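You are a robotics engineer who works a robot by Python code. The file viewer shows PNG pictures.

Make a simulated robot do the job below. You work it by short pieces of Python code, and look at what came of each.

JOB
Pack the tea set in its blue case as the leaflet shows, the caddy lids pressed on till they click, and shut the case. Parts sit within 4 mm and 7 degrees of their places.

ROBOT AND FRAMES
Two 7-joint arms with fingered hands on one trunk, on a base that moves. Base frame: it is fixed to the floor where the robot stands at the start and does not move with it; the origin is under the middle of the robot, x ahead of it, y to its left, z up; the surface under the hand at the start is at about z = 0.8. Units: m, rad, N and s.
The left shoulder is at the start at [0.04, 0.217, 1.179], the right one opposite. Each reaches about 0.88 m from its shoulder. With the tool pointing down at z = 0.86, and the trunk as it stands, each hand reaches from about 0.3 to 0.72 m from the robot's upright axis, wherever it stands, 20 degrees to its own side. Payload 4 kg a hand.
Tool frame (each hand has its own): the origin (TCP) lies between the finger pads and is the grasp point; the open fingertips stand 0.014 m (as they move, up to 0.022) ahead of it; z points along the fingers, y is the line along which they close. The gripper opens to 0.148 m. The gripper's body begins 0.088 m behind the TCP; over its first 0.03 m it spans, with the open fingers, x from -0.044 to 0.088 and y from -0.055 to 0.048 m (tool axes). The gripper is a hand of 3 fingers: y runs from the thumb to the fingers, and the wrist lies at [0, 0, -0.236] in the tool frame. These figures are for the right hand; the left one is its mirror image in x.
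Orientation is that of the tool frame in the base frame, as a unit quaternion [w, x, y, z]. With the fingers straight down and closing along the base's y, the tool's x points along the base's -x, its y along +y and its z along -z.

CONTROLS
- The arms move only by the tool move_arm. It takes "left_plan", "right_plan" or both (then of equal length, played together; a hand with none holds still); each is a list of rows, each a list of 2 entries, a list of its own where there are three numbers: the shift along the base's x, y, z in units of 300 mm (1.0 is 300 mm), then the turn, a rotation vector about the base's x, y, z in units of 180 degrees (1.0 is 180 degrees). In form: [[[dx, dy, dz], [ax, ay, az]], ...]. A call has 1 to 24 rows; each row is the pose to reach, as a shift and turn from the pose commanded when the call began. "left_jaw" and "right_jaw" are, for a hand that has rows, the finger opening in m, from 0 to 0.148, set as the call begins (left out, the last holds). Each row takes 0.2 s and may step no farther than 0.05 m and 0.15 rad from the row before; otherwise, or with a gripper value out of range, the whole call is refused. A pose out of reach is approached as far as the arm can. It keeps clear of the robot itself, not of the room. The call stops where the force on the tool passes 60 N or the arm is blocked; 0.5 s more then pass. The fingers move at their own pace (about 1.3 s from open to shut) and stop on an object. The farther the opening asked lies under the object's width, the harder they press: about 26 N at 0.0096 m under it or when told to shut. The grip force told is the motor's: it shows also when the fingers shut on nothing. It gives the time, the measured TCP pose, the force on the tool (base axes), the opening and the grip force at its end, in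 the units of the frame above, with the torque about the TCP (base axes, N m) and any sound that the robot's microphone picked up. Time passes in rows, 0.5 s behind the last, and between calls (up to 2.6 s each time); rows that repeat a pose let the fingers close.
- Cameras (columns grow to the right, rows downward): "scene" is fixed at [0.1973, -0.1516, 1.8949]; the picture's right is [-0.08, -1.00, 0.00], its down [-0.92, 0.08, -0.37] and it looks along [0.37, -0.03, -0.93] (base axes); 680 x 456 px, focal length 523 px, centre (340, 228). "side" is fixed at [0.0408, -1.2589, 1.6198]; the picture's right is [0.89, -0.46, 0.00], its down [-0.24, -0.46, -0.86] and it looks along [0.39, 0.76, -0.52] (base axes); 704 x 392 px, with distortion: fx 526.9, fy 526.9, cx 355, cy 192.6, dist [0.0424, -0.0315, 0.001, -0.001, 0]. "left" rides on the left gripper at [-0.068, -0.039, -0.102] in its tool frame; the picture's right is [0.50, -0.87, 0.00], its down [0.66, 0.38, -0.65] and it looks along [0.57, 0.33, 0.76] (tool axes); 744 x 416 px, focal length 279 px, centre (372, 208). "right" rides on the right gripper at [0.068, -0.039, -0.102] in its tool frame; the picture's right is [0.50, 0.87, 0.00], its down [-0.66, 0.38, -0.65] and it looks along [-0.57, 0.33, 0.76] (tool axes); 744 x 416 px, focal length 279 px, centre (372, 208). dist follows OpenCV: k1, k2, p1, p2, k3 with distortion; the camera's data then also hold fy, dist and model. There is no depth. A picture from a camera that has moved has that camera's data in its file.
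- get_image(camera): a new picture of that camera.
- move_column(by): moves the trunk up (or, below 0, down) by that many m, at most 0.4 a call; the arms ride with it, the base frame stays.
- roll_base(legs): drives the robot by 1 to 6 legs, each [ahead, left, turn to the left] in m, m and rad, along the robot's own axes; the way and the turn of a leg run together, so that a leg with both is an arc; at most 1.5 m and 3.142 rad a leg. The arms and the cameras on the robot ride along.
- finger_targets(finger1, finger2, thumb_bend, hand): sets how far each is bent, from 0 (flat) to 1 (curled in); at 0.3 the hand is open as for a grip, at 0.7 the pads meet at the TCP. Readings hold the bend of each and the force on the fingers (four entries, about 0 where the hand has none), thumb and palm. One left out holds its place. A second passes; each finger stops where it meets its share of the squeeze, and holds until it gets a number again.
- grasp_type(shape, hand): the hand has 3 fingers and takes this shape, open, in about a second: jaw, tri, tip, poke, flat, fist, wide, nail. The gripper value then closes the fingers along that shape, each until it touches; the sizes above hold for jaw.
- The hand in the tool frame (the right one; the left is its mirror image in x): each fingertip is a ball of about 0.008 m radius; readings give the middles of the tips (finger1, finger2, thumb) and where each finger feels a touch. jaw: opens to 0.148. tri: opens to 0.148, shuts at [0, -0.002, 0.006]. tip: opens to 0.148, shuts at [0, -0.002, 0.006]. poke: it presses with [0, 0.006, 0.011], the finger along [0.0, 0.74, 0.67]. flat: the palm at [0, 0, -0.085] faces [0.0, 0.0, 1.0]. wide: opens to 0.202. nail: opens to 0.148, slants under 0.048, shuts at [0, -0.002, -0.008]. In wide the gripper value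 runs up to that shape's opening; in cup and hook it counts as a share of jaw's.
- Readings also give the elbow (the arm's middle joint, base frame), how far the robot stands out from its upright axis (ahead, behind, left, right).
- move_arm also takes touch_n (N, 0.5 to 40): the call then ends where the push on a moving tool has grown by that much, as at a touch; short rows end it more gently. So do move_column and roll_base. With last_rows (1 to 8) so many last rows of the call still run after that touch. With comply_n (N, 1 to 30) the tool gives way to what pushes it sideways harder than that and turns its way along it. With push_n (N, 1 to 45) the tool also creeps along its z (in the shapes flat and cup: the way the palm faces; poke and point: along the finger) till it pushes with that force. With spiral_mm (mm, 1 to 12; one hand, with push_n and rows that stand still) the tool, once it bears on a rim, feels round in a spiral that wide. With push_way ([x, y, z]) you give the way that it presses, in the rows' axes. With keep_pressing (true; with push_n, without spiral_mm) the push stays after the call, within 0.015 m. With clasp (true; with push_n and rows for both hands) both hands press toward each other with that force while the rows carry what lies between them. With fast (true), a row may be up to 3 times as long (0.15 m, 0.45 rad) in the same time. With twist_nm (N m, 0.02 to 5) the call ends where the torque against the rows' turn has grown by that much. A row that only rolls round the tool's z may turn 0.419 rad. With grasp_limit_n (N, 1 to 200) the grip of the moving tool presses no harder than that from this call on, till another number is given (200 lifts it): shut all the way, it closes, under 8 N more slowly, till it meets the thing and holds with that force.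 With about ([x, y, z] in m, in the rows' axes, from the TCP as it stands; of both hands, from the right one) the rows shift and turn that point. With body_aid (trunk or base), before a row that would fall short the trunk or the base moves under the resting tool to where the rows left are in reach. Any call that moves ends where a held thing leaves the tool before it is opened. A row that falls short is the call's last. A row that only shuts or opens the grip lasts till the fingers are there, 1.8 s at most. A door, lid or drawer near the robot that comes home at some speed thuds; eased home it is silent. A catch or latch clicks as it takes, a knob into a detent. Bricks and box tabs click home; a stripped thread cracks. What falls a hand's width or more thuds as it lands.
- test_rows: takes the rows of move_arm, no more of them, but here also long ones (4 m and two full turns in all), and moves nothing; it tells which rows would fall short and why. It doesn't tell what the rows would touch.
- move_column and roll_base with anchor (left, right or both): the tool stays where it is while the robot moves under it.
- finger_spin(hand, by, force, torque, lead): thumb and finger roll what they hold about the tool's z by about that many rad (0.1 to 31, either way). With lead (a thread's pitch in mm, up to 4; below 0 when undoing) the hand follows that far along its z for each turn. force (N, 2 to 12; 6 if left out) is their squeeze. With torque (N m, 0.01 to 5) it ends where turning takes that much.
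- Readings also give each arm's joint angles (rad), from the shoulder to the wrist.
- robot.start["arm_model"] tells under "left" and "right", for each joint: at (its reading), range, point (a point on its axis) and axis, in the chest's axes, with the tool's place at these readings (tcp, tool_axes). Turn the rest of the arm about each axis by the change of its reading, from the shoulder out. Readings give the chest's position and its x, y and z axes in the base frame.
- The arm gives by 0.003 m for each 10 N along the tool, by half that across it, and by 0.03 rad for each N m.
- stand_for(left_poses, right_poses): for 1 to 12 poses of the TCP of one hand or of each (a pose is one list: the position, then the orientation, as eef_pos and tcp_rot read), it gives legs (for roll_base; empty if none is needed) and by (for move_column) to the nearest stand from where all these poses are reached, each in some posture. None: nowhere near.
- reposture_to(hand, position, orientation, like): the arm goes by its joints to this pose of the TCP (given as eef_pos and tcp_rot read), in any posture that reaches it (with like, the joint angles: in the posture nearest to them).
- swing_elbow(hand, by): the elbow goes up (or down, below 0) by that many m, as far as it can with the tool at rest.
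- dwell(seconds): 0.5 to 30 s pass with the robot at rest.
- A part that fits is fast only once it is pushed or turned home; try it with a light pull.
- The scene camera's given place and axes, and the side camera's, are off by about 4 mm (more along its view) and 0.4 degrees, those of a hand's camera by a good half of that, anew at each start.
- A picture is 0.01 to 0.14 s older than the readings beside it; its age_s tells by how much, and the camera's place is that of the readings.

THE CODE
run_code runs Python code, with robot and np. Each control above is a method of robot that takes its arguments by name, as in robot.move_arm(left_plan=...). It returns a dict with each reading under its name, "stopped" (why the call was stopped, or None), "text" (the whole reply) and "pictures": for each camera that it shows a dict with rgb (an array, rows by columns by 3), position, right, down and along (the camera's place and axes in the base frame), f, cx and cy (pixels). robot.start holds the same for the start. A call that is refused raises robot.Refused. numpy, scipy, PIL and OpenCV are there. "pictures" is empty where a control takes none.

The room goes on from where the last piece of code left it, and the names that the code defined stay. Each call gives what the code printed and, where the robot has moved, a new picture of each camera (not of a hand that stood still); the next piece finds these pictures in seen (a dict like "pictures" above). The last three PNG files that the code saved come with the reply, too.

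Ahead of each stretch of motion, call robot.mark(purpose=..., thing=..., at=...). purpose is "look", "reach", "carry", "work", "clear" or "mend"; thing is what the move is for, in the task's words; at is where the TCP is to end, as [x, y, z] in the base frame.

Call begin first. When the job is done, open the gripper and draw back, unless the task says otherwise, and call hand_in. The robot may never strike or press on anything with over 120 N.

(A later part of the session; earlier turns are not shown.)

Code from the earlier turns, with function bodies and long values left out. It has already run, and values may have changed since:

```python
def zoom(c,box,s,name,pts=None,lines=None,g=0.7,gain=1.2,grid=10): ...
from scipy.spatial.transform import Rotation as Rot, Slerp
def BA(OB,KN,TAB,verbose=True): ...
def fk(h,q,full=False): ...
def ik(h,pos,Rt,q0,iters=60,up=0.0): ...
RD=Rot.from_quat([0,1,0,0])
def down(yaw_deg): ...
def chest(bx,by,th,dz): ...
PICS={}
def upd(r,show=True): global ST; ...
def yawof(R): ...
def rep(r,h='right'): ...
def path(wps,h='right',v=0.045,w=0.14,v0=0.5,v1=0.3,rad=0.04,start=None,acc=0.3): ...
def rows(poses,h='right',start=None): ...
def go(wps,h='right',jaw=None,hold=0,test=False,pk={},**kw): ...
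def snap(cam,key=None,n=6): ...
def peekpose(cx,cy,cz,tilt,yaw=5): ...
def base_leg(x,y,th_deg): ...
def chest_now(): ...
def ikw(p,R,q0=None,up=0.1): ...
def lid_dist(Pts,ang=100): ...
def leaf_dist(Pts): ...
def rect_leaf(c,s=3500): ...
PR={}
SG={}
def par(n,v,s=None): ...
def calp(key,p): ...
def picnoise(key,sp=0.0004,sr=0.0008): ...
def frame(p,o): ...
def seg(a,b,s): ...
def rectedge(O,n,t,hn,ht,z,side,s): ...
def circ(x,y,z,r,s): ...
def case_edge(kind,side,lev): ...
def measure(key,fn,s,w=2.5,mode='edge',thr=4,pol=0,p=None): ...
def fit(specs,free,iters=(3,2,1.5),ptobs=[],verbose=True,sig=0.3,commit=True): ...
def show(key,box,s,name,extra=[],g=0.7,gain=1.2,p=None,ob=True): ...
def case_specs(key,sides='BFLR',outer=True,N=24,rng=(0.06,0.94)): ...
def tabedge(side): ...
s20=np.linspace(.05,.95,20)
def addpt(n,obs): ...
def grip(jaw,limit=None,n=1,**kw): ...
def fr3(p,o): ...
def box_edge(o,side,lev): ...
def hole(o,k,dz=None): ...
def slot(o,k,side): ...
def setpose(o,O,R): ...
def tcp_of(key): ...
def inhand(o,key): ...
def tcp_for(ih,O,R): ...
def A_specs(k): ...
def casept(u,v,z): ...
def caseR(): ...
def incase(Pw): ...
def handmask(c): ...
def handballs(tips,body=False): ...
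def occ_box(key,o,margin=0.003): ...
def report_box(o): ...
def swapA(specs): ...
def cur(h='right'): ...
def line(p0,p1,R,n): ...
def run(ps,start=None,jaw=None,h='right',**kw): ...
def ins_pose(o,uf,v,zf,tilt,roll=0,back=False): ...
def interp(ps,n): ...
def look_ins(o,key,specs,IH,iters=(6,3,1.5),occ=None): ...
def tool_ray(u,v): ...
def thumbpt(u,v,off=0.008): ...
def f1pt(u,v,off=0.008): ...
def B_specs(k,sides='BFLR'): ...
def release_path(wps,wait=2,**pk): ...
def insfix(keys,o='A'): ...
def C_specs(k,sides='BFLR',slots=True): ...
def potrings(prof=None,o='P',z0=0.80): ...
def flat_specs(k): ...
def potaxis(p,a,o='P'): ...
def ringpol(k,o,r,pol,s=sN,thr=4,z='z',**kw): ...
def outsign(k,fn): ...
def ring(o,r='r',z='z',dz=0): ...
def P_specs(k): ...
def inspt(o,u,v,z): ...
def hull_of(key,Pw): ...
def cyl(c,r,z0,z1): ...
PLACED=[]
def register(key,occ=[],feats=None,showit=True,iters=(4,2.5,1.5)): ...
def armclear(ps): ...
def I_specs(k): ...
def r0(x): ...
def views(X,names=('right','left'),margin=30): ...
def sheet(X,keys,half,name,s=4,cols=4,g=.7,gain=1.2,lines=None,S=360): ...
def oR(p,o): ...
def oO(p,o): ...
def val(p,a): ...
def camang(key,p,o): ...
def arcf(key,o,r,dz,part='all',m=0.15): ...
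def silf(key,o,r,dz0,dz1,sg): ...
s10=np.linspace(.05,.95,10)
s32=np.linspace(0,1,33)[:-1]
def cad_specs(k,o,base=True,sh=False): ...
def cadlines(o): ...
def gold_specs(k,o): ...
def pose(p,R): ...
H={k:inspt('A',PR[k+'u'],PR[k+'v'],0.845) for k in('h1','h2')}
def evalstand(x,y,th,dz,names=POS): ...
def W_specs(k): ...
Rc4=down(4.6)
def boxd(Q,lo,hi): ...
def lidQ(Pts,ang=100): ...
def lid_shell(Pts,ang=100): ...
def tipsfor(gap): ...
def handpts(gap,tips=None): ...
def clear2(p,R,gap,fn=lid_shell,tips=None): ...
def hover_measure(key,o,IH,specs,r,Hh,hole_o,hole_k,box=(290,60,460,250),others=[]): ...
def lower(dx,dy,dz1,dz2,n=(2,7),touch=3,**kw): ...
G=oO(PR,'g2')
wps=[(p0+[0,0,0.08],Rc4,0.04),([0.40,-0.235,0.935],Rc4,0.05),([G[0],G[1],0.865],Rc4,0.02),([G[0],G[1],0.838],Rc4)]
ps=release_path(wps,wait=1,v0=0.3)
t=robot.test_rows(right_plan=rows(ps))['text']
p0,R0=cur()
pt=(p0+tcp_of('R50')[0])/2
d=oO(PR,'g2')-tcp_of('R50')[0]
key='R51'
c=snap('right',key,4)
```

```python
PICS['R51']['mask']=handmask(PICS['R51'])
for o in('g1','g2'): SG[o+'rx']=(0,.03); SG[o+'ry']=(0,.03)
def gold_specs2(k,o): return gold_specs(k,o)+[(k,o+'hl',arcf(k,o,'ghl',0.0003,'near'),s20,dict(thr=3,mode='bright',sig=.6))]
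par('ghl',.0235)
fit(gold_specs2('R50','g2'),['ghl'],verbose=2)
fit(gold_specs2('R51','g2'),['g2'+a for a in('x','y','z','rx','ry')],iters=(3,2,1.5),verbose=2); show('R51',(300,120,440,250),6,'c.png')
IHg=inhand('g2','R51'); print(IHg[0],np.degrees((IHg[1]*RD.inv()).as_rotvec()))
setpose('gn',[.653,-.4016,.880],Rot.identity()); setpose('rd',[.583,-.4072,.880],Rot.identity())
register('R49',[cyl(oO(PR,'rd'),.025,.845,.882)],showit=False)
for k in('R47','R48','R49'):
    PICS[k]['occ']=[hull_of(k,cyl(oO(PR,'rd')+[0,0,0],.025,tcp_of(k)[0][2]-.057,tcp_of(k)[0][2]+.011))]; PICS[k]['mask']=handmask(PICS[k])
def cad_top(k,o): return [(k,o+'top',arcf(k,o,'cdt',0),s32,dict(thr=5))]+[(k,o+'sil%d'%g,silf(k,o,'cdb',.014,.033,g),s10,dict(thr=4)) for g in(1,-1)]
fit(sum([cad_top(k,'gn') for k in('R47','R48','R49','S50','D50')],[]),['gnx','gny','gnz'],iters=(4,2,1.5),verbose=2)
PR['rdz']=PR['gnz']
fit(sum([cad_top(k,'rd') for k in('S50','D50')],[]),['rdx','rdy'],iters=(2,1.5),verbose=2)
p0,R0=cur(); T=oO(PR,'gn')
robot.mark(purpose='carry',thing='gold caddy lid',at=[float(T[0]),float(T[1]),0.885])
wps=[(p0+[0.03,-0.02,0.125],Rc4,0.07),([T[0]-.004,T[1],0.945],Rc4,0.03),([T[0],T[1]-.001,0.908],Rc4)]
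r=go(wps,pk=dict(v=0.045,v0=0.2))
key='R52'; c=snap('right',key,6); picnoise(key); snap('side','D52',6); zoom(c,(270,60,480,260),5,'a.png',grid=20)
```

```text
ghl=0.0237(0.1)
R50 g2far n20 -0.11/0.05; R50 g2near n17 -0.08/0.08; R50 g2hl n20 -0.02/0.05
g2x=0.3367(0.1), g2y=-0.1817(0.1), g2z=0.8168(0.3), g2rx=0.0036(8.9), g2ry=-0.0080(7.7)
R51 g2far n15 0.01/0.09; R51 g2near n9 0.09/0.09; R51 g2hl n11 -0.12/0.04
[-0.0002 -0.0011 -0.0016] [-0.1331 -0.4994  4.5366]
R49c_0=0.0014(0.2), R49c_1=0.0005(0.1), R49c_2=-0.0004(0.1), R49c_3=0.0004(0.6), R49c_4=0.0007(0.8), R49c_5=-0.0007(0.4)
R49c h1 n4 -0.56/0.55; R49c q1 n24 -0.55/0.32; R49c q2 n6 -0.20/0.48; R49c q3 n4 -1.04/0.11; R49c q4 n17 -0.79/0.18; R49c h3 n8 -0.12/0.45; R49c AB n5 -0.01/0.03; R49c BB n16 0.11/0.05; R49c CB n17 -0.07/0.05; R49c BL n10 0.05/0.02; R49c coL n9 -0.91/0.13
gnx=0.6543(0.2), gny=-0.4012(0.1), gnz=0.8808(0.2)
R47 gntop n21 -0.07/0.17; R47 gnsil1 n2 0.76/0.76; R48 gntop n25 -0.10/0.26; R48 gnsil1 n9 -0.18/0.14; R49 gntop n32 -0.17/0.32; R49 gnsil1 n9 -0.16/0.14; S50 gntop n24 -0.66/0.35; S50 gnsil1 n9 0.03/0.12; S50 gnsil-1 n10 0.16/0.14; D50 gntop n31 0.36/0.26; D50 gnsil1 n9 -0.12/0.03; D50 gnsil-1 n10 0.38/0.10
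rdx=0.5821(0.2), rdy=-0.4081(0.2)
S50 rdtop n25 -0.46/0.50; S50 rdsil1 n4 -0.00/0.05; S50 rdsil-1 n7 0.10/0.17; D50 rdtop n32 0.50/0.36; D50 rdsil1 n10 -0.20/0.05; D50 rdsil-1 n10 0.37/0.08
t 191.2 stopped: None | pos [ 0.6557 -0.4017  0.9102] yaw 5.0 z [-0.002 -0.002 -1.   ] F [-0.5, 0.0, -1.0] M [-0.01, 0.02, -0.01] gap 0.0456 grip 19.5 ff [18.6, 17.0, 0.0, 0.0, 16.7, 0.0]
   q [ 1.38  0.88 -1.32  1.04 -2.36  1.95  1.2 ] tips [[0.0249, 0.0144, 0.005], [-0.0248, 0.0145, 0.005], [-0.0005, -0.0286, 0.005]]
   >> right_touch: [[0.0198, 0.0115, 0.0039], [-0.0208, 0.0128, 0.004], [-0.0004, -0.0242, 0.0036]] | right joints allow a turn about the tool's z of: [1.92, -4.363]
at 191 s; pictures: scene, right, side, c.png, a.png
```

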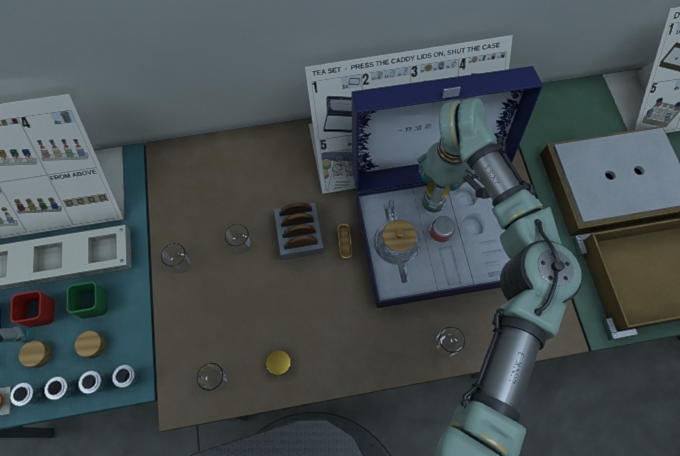

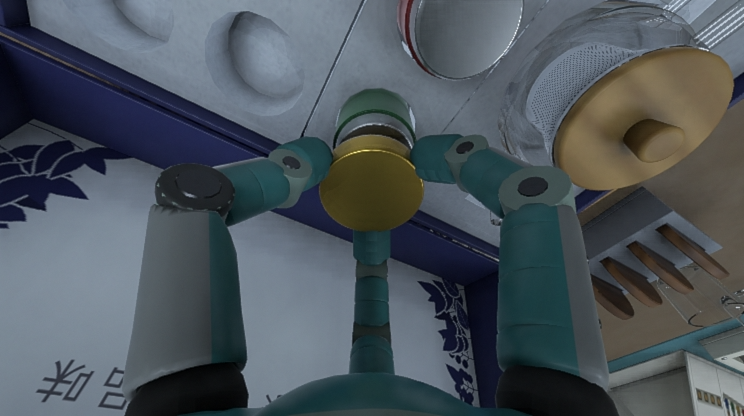

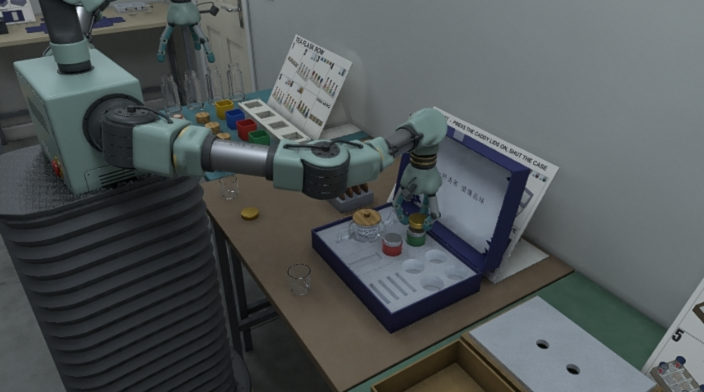

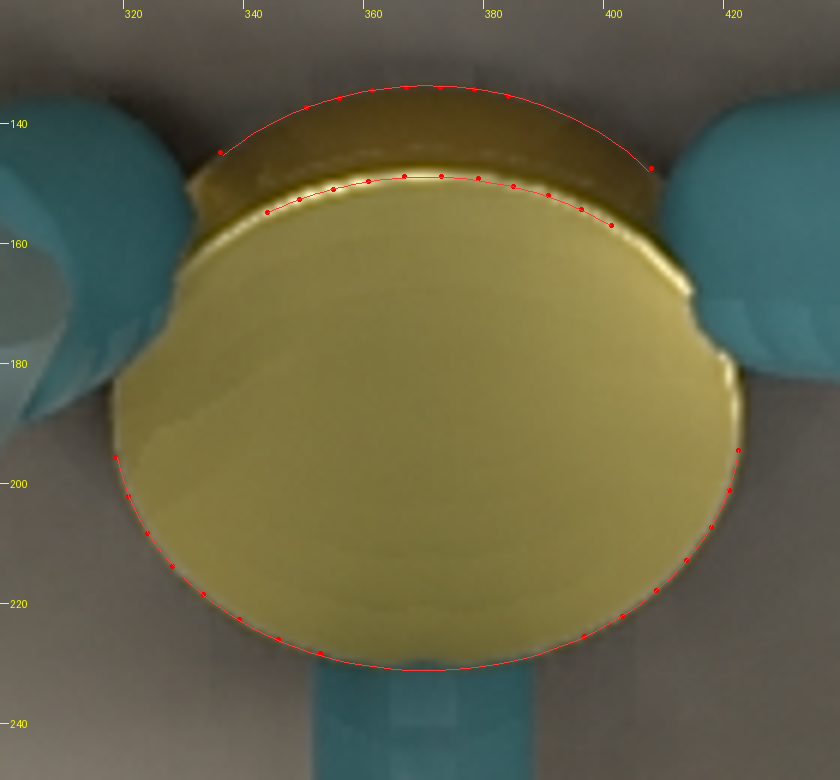

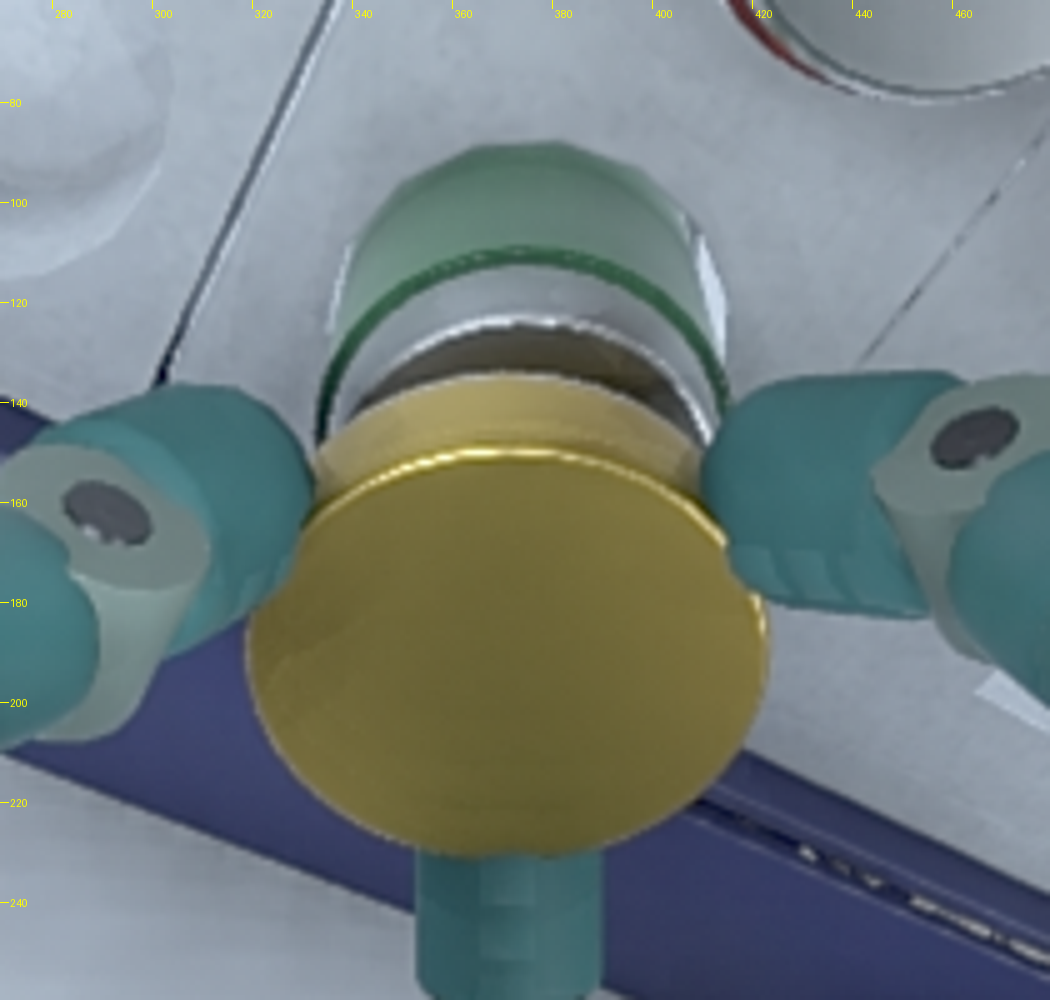

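```python
keep=dict(PR)
# calibrate neck features on the in-hand pictures
par('cdn',.0218,.0003); par('cdS',.0095); par('cdhl',.0212)
def neck_specs(k,o): return [(k,'nb',arcf(k,o,'cdn','cdS','near',.25),s20,dict(thr=4,pol=0,ws=.6)),(k,'hl',arcf(k,o,'cdhl',0.0003,'near',.3),s20,dict(thr=3,mode='bright'))]
PICS['R43']['occ']=[]; PICS['R43']['mask']=handmask(PICS['R43'])
pt,Rt=tcp_of('R43'); setpose('gn',[0.6532,-0.3976,0.9214],Rot.identity())
fit(cad_specs('R43','gn')[1:]+neck_specs('R43','gn')+[('R43','far',arcf('R43','gn','cdt',0,'far'),s20,dict(thr=5))],['gnx','gny','gnz','cdn','cdS','cdhl'],iters=(3,2,1.5),verbose=2); show('R43',(300,90,440,250),6,'c.png')
for a in('x','y','z','rx','ry'): PR['gn'+a]=keep['gn'+a]
def lid_measure(key,g,o,IHg):
    pt,Rt=tcp_of(key); setpose(g,pt+Rt.apply(IHg[0]),Rt*IHg[1]); PICS[key]['mask']=handmask(PICS[key])
    O=oO(PR,g); register(key,[cyl(O,.025,O[2]-.0135,O[2])],showit=False)
    fit(gold_specs2(key,g),[g+a for a in('x','y','z','rx','ry')],iters=(3,2,1.5),verbose=2); ob1=fit.ob
    O=oO(PR,g); kc=key+'c'; PICS[kc]['occ']=[hull_of(key,cyl(O,.0247,O[2]-.0135,O[2]))]; PICS[kc]['mask']=handmask(PICS[kc])
    p=fit(neck_specs(kc,o),[o+'x',o+'y'],iters=(3,2,1.5),verbose=2,commit=False)
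    fit.ob=[(key,)+o_[1:] for o_ in fit.ob]+ob1; show(key,(300,80,440,240),6,'b.png')
    print('lid',O,'caddy seen',oO(p,o),'stored',oO(PR,o),'shift',oO(p,o)-O)
    return oO(p,o)-O
d=lid_measure('R52','g2','gn',IHg)
```

```text
gnx=0.6523(0.2), gny=-0.3978(0.2), gnz=0.9221(0.3), cdn=0.0218(0.3), cdS=0.0088(0.0), cdhl=0.0207(0.1)
R43 gnbase n18 0.05/0.55; R43 hl n20 0.08/0.19; R43 far n15 -0.06/0.16
R52c_0=0.0003(0.2), R52c_1=-0.0008(0.2), R52c_2=0.0003(0.3), R52c_3=0.0003(0.9), R52c_4=0.0000(0.9), R52c_5=0.0005(0.5)
R52c h1 n2 -0.79/0.35; R52c h2 n3 -0.20/0.81; R52c q1 n7 -0.53/0.54; R52c q2 n28 -0.79/0.39; R52c h3 n2 1.09/0.37; R52c BB n19 0.03/0.05; R52c CB n29 -0.02/0.16
g2x=0.6560(0.1), g2y=-0.4022(0.1), g2z=0.9109(0.2), g2rx=-0.0154(8.0), g2ry=-0.0040(7.2)
R52 g2far n15 0.05/0.08; R52 g2near n13 -0.02/0.06; R52 g2hl n12 0.10/0.08
gnx=0.6535(0.1), gny=-0.4016(0.2)
R52c nb n11 -0.13/0.12; R52c hl n20 1.11/0.31
lid [ 0.656  -0.4022  0.9109] caddy seen [ 0.6535 -0.4016  0.8808] stored [ 0.6543 -0.4012  0.8808] shift [-0.0025  0.0006 -0.0301]
at 191 s; pictures: c.png, b.png
```

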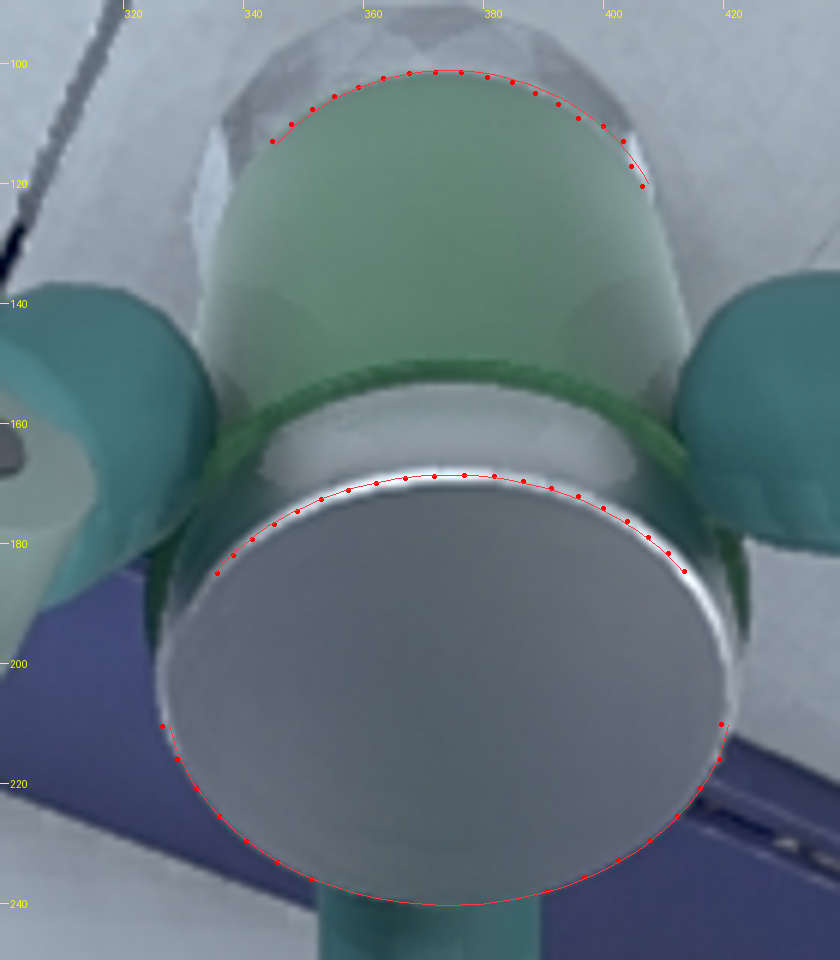

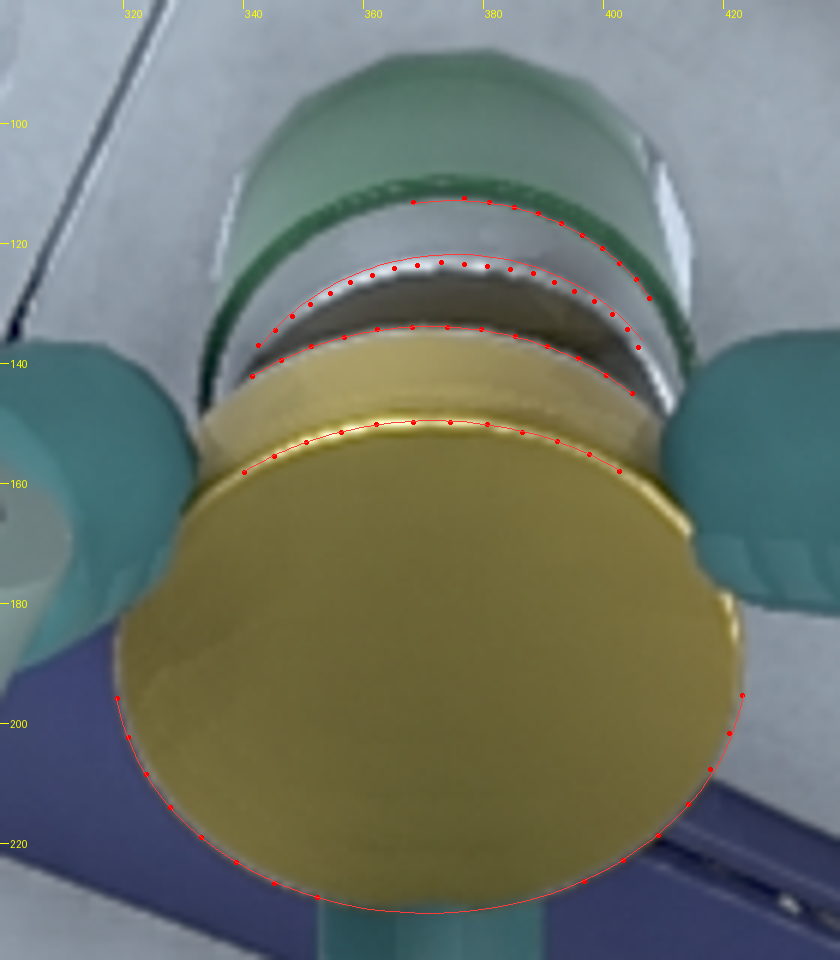

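```python
keep=dict(PR); PR['cdS']=.011
def neck_specs(k,o): return [(k,'nb',arcf(k,o,'cdn','cdS','near',.25),s20,dict(thr=4,pol=1)),(k,'hl',arcf(k,o,'cdhl',0.0003,'near',.3),s20,dict(thr=3,mode='bright'))]
setpose('gn',[0.6525,-0.3978,0.9221],Rot.identity())
def far_spec(k,o): return [(k,'far',arcf(k,o,'cdt',0,'far'),s20,dict(thr=5))]
fit(cad_specs('R43','gn')[1:]+neck_specs('R43','gn')+far_spec('R43','gn'),['gnx','gny','gnz','gnrx','gnry','cdn','cdS','cdhl'],iters=(3,2,1.5),verbose=2); show('R43',(300,90,440,250),6,'c.png')
for a in('x','y','z','rx','ry'): PR['gn'+a]=keep['gn'+a]
fit(sum([neck_specs(k,'gn')+far_spec(k,'gn') for k in('R47','R48','R49')],[])+neck_specs('R52c','gn'),['gnx','gny','gnz'],iters=(3,2,1.5),verbose=2)
d=lid_measure('R52','g2','gn',IHg)
```

```text
gnx=0.6522(0.4), gny=-0.3978(0.3), gnz=0.9220(0.4), gnrx=-0.0099(4.9), gnry=-0.0091(5.9), cdn=0.0218(0.3), cdS=0.0110(0.0), cdhl=0.0207(0.3)
R43 gnbase n19 0.03/0.09; R43 hl n20 -0.03/0.05; R43 far n15 0.03/0.06
gnx=0.6541(0.1), gny=-0.4015(0.1), gnz=0.8810(0.1)
R47 hl n6 0.10/0.02; R47 far n19 -0.06/0.08; R48 hl n9 0.07/0.08; R48 far n20 -0.09/0.08; R49 nb n6 -1.09/0.10; R49 hl n20 -0.01/0.13; R49 far n20 0.07/0.08; R52c hl n20 -0.09/0.19
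R52c_0=0.0003(0.3), R52c_1=-0.0008(0.2), R52c_2=0.0000(0.4), R52c_3=0.0003(0.9), R52c_4=0.0001(0.9), R52c_5=0.0006(0.5)
R52c h1 n4 0.15/0.99; R52c q1 n8 -0.77/0.41; R52c q2 n28 -0.71/0.38; R52c BB n19 0.02/0.05; R52c CB n29 -0.06/0.16
g2x=0.6558(0.1), g2y=-0.4023(0.1), g2z=0.9111(0.2), g2rx=-0.0153(8.0), g2ry=-0.0039(7.2)
R52 g2far n15 0.05/0.09; R52 g2near n13 -0.02/0.06; R52 g2hl n12 0.10/0.08
gnx=0.6540(0.1), gny=-0.4015(0.1)
R52c hl n20 -0.01/0.18
lid [ 0.6558 -0.4023  0.9111] caddy seen [ 0.654  -0.4015  0.881 ] stored [ 0.6541 -0.4015  0.881 ] shift [-0.0018  0.0008 -0.0301]
at 191 s; pictures: c.png, b.png
```

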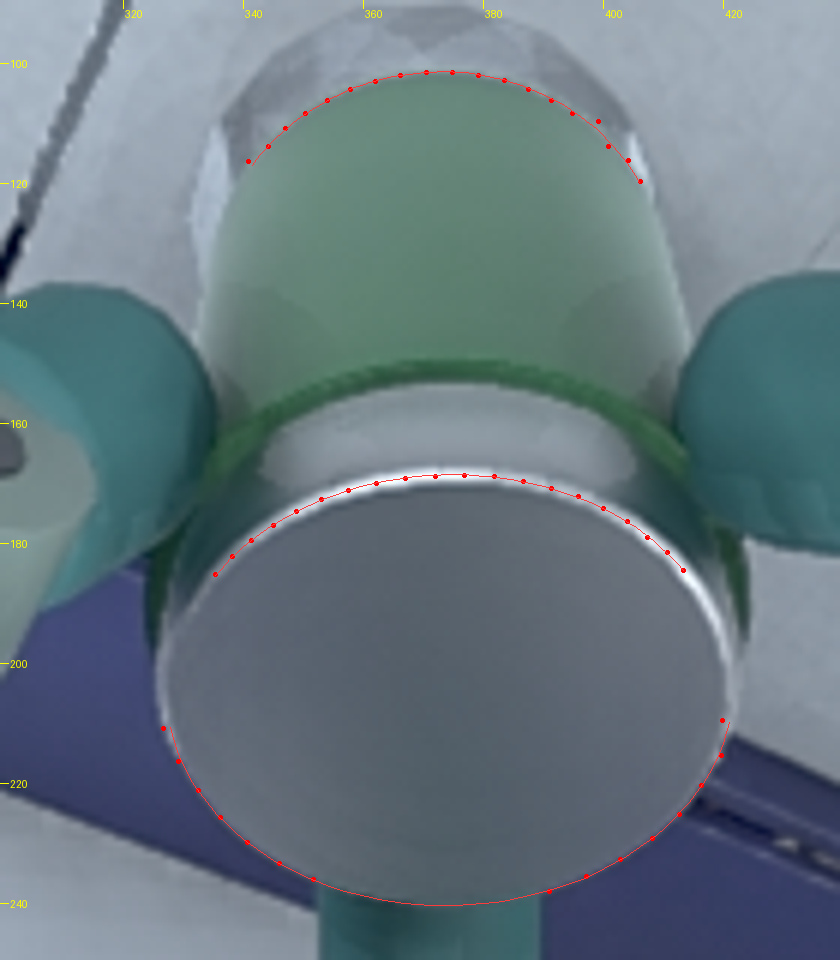

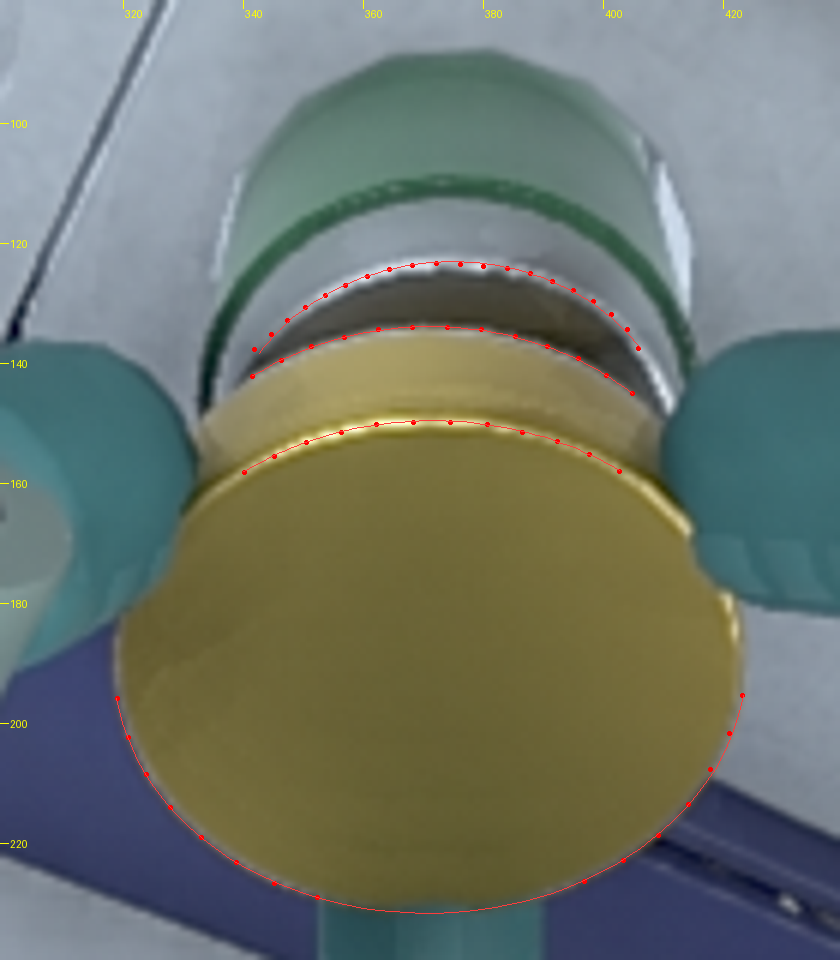

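```python
PR['cdS']=.0095
fit(neck_specs('R52c','gn')[:1],['cdS','cdn'],iters=(3,2,1.5),verbose=2)
p0,R0=cur()
r=run(line(p0,p0+[-0.0018,0.0008,-0.0135],R0,3))
key='R53'; c=snap('right',key,6); picnoise(key)
d=lid_measure('R53','g2','gn',IHg)
```

```text
cdS=0.0095(0.0), cdn=0.0218(0.3)

t 192.7 stopped: None | pos [ 0.6539 -0.4012  0.8973] yaw 5.0 z [-0.002 -0.002 -1.   ] F [-0.2, 0.8, 0.2] M [0.01, -0.02, 0.0] gap 0.0456 grip 19.8 ff [18.7, 17.1, 0.0, 0.1, 16.6, 0.0]
   q [ 1.35  0.88 -1.31  1.04 -2.36  1.92  1.22] tips [[0.0249, 0.0144, 0.005], [-0.0248, 0.0145, 0.005], [-0.0005, -0.0286, 0.005]]
   >> right_touch: [[0.0203, 0.0117, 0.0041], [-0.0207, 0.0118, 0.003], [-0.0006, -0.0237, 0.0034]] | right joints allow a turn about the tool's z of: [1.92, -4.363]
R53c_0=0.0006(0.2), R53c_1=-0.0007(0.2), R53c_2=-0.0000(0.3), R53c_3=0.0008(0.9), R53c_4=0.0005(0.9), R53c_5=-0.0011(0.5)
R53c h2 n3 -0.87/0.11; R53c q1 n10 -0.37/0.36; R53c q2 n20 -0.75/0.43; R53c BB n20 0.11/0.05; R53c CB n28 -0.13/0.11
g2x=0.6541(0.2), g2y=-0.4009(0.1), g2z=0.8977(0.3), g2rx=-0.0094(8.5), g2ry=-0.0134(7.5)
R53 g2far n15 0.01/0.11; R53 g2near n14 0.79/0.34; R53 g2hl n12 -0.03/0.05
gnx=0.6548(0.1), gny=-0.4009(0.1)
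R53c nb n4 0.02/0.06
lid [ 0.6541 -0.4009  0.8977] caddy seen [ 0.6548 -0.4009  0.881 ] stored [ 0.6541 -0.4015  0.881 ] shift [ 0.0008 -0.     -0.0167]
at 193 s; pictures: scene, right, side, b.png
```

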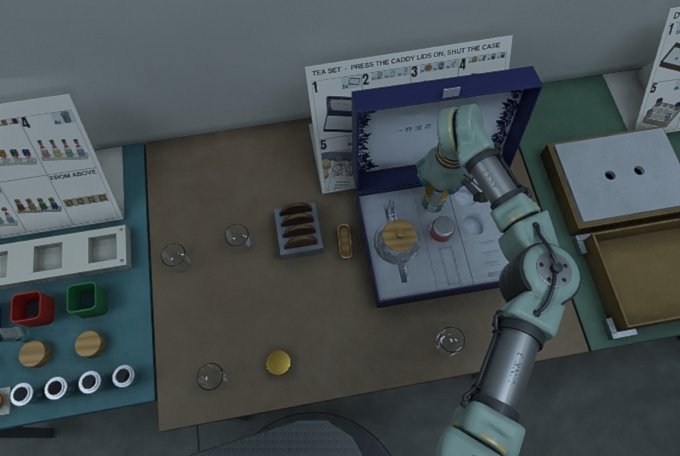

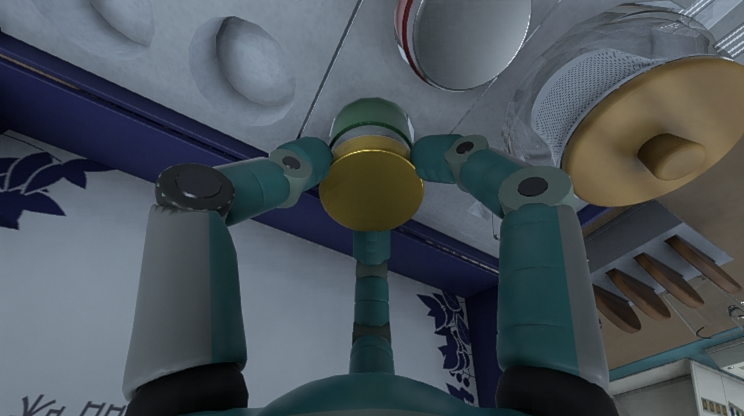

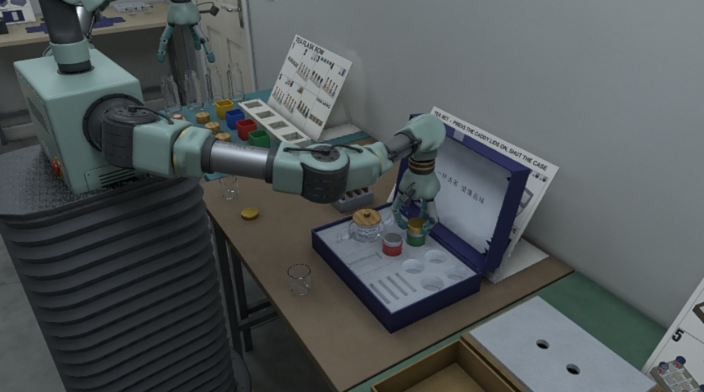

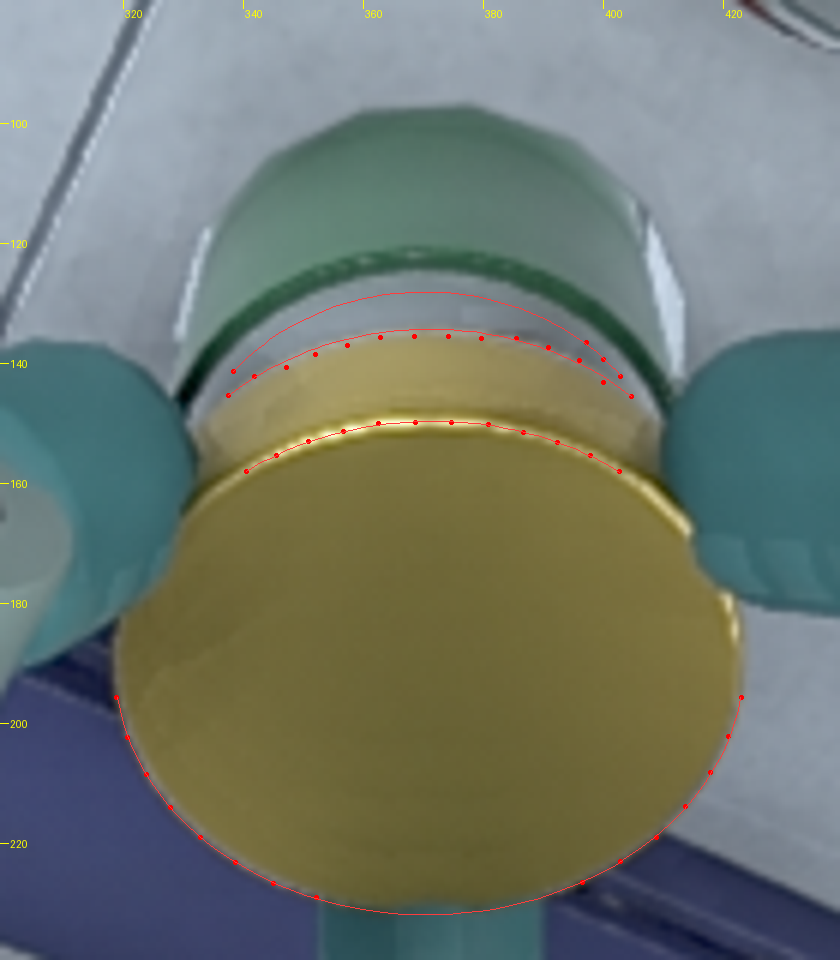

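```python
def neck_specs(k,o): return [(k,'nb',arcf(k,o,'cdn','cdS','near',.25),s20,dict(thr=4,pol=-1)),(k,'hl',arcf(k,o,'cdhl',0.0003,'near',.3),s20,dict(thr=3,mode='bright'))]
PR['cdS']=.012
fit(neck_specs('R52c','gn')[:1]+neck_specs('R49','gn')[:1],['cdS','cdn'],iters=(3,2,1.5),verbose=2)
fit(neck_specs('R53c','gn')[:1],['gnx','gny'],iters=(2,1.5),verbose=2,commit=False)
robot.mark(purpose='work',thing='gold caddy lid',at=[float(PR['gnx']),float(PR['gny']),0.882])
pA=cur()[0]
r=lower(0.0,-0.0003,0.003,0.018,n=(1,6),touch=4)
print(r['text'][-600:])
key='R54'; c=snap('right',key,4); picnoise(key); zoom(c,(300,80,440,240),6,'a.png',grid=20)
```

```text
cdS=0.0099(0.2), cdn=0.0222(0.1)
R52c nb n20 -0.05/0.06; R49 nb n19 0.04/0.05
gnx=0.6540(0.1), gny=-0.4017(0.1)
R53c nb n20 0.00/0.05
t 194.7 stopped: stopped in row 7 (right hand): the force on the tool changed by as much as was asked; the commanded pose now lies on the row's line, as far along as the tool got | pos [ 0.653  -0.4016  0.8838] yaw 5.0 z [-0.004 -0.002 -1.   ] F [-1.4, 0.0, -0.2] M [0.03, -0.02, 0.02] gap 0.0458 grip 20.6 ff [19.3, 16.8, 0.0, 0.0, 17.3, 0.1]
   q [ 1.32  0.87 -1.3   1.04 -2.35  1.89  1.23] tips [[0.0249, 0.0144, 0.005], [-0.0248, 0.0145, 0.005], [-0.0005, -0.0286, 0.005]]
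   >> right_touch: [[0.0214, 0.0115, 0.0037], [-0.021, 0.0125, 0.0037], [-0.0003, -0.0231, 0.0037]] | right joints allow a turn about the tool's z of: [1.92, -4.363] | heard: snap | stopped in row 7 (right hand): the force on the tool changed by as much as was asked; the commanded pose now lies on the row's line, as far along as the tool got
moved [-0.0009 -0.0004 -0.0135]
t angles: [1.321, 0.873, -1.3, 1.037, -2.353, 1.89, 1.227]
right_elbow: [0.3796, -0.4696, 1.132]
right joints allow a turn about the tool's z of: [1.92, -4.363]
trunk travel left (down, up): [-0.358, 0.148]
robot x, y, heading: [-0.0028, -0.0586, 0.207]
stands out: [0.641, 0.276, 0.591, 0.549]
chest position: [0.0021, -0.0591, 1.1859]
chest axes: [[0.9791, 0.2033, -0.0041], [-0.2033, 0.9791, 0.0003], [0.0041, 0.0005, 1.0]]
heard: snap
stopped in row 7 (right hand): the force on the tool changed by as much as was asked; the commanded pose now lies on the row's line, as far along as the tool got
at 195 s; pictures: scene, right, side, a.png
```

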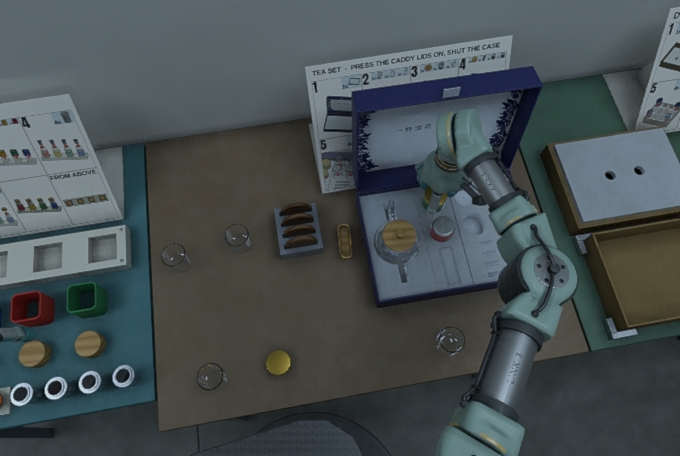

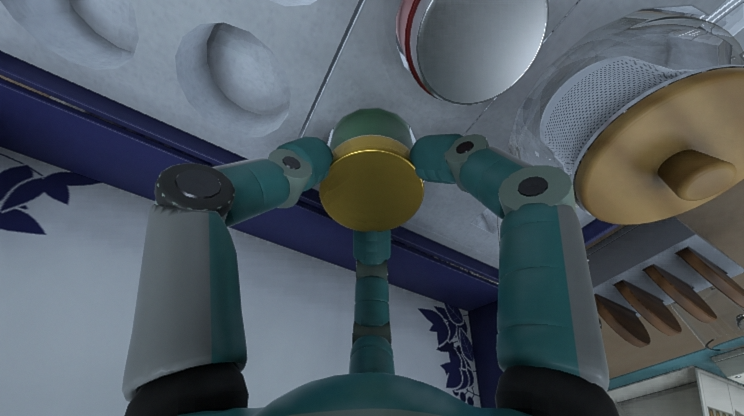

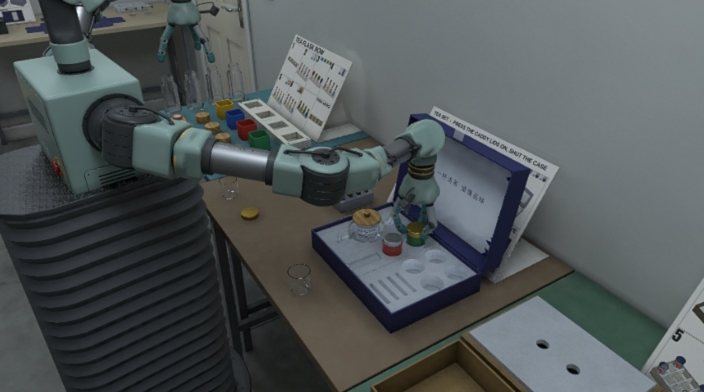

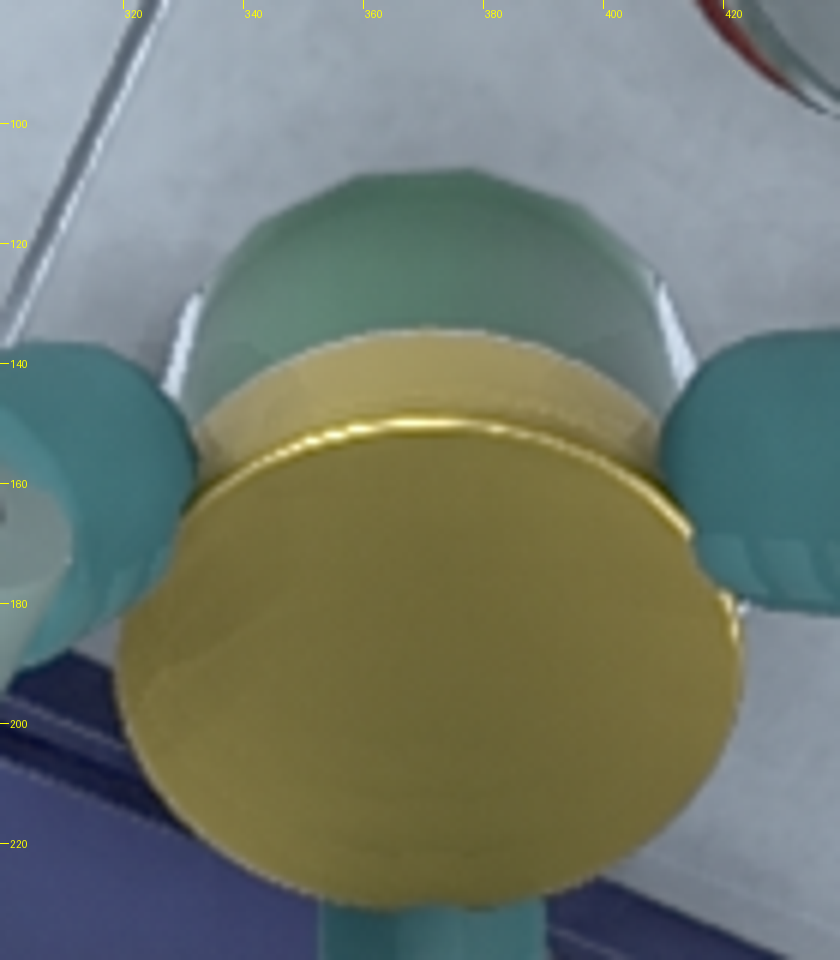

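```python
p0,R0=cur()
ps=line(p0,p0+[0,0,-0.006],R0,3)+line(p0+[0,0,-0.006],p0+[0,0,0.001],R0,2)
r=run(ps,touch_n=10,last_rows=2)
key='R55'; c=snap('right',key,4); picnoise(key); zoom(c,(300,80,440,240),6,'a.png',grid=20); print(cur()[0]-p0)
```

```text
t 196.2 stopped: None | pos [ 0.6533 -0.4015  0.8837] yaw 5.2 z [-0.004 -0.002 -1.   ] F [-1.1, -0.9, 0.4] M [-0.02, 0.07, 0.0] gap 0.0458 grip 19.9 ff [19.3, 17.3, 0.0, 0.0, 16.9, 0.1]
   q [ 1.32  0.87 -1.3   1.03 -2.35  1.89  1.22] tips [[0.0249, 0.0144, 0.005], [-0.0248, 0.0145, 0.005], [-0.0005, -0.0286, 0.005]]
   >> right_touch: [[0.0212, 0.0116, 0.005], [-0.0205, 0.0123, 0.0047], [-0.001, -0.0237, 0.0036]] | right joints allow a turn about the tool's z of: [1.92, -4.363]
[ 0.0003  0.0001 -0.0001]
at 196 s; pictures: scene, side, a.png
```

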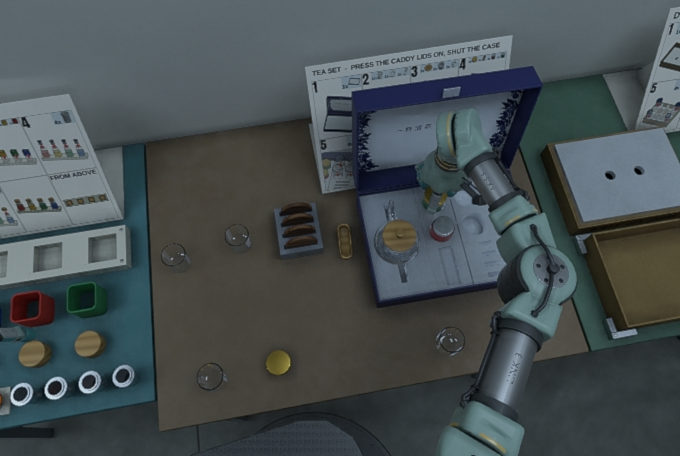

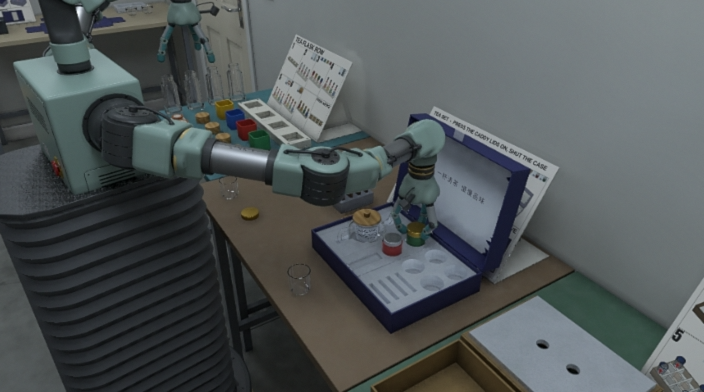

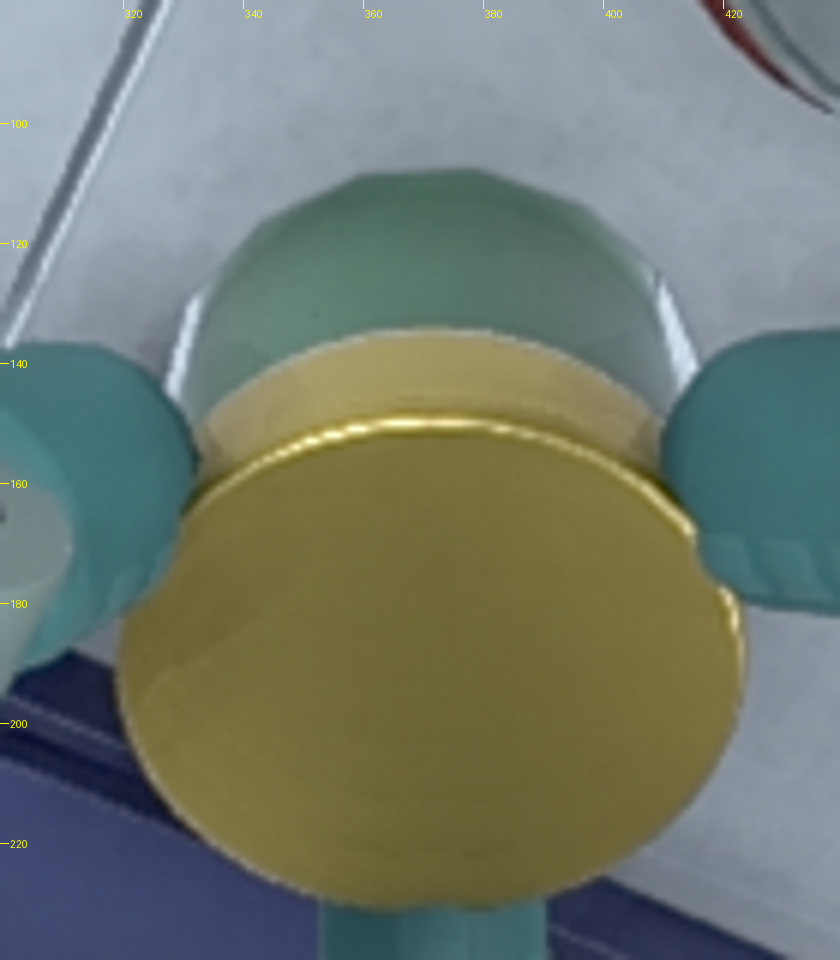

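```python
p0,R0=cur(); pseat=p0.copy()
r=run(line(p0,p0+[0,0,0.005],R0,2))
key='R56'; c=snap('right',key,4); picnoise(key); zoom(c,(300,80,440,240),6,'a.png',grid=20); print(cur()[0]-p0)
```

```text
t 197.1 stopped: None | pos [ 0.6538 -0.402   0.8884] yaw 5.0 z [-0.004 -0.004 -1.   ] F [-1.1, -0.2, -1.2] M [-0.01, 0.06, 0.02] gap 0.0456 grip 19.9 ff [18.7, 17.6, 0.1, 0.0, 16.3, 0.1]
   q [ 1.33  0.88 -1.3   1.04 -2.35  1.9   1.23] tips [[0.0249, 0.0144, 0.005], [-0.0248, 0.0145, 0.005], [-0.0005, -0.0286, 0.005]]
   >> right_touch: [[0.0206, 0.0117, 0.0051], [-0.0216, 0.0121, 0.0033], [0.0006, -0.0243, 0.0036]] | right joints allow a turn about the tool's z of: [1.92, -4.363]
[ 0.0005 -0.0005  0.0047]
at 197 s; pictures: scene, right, side, a.png
```

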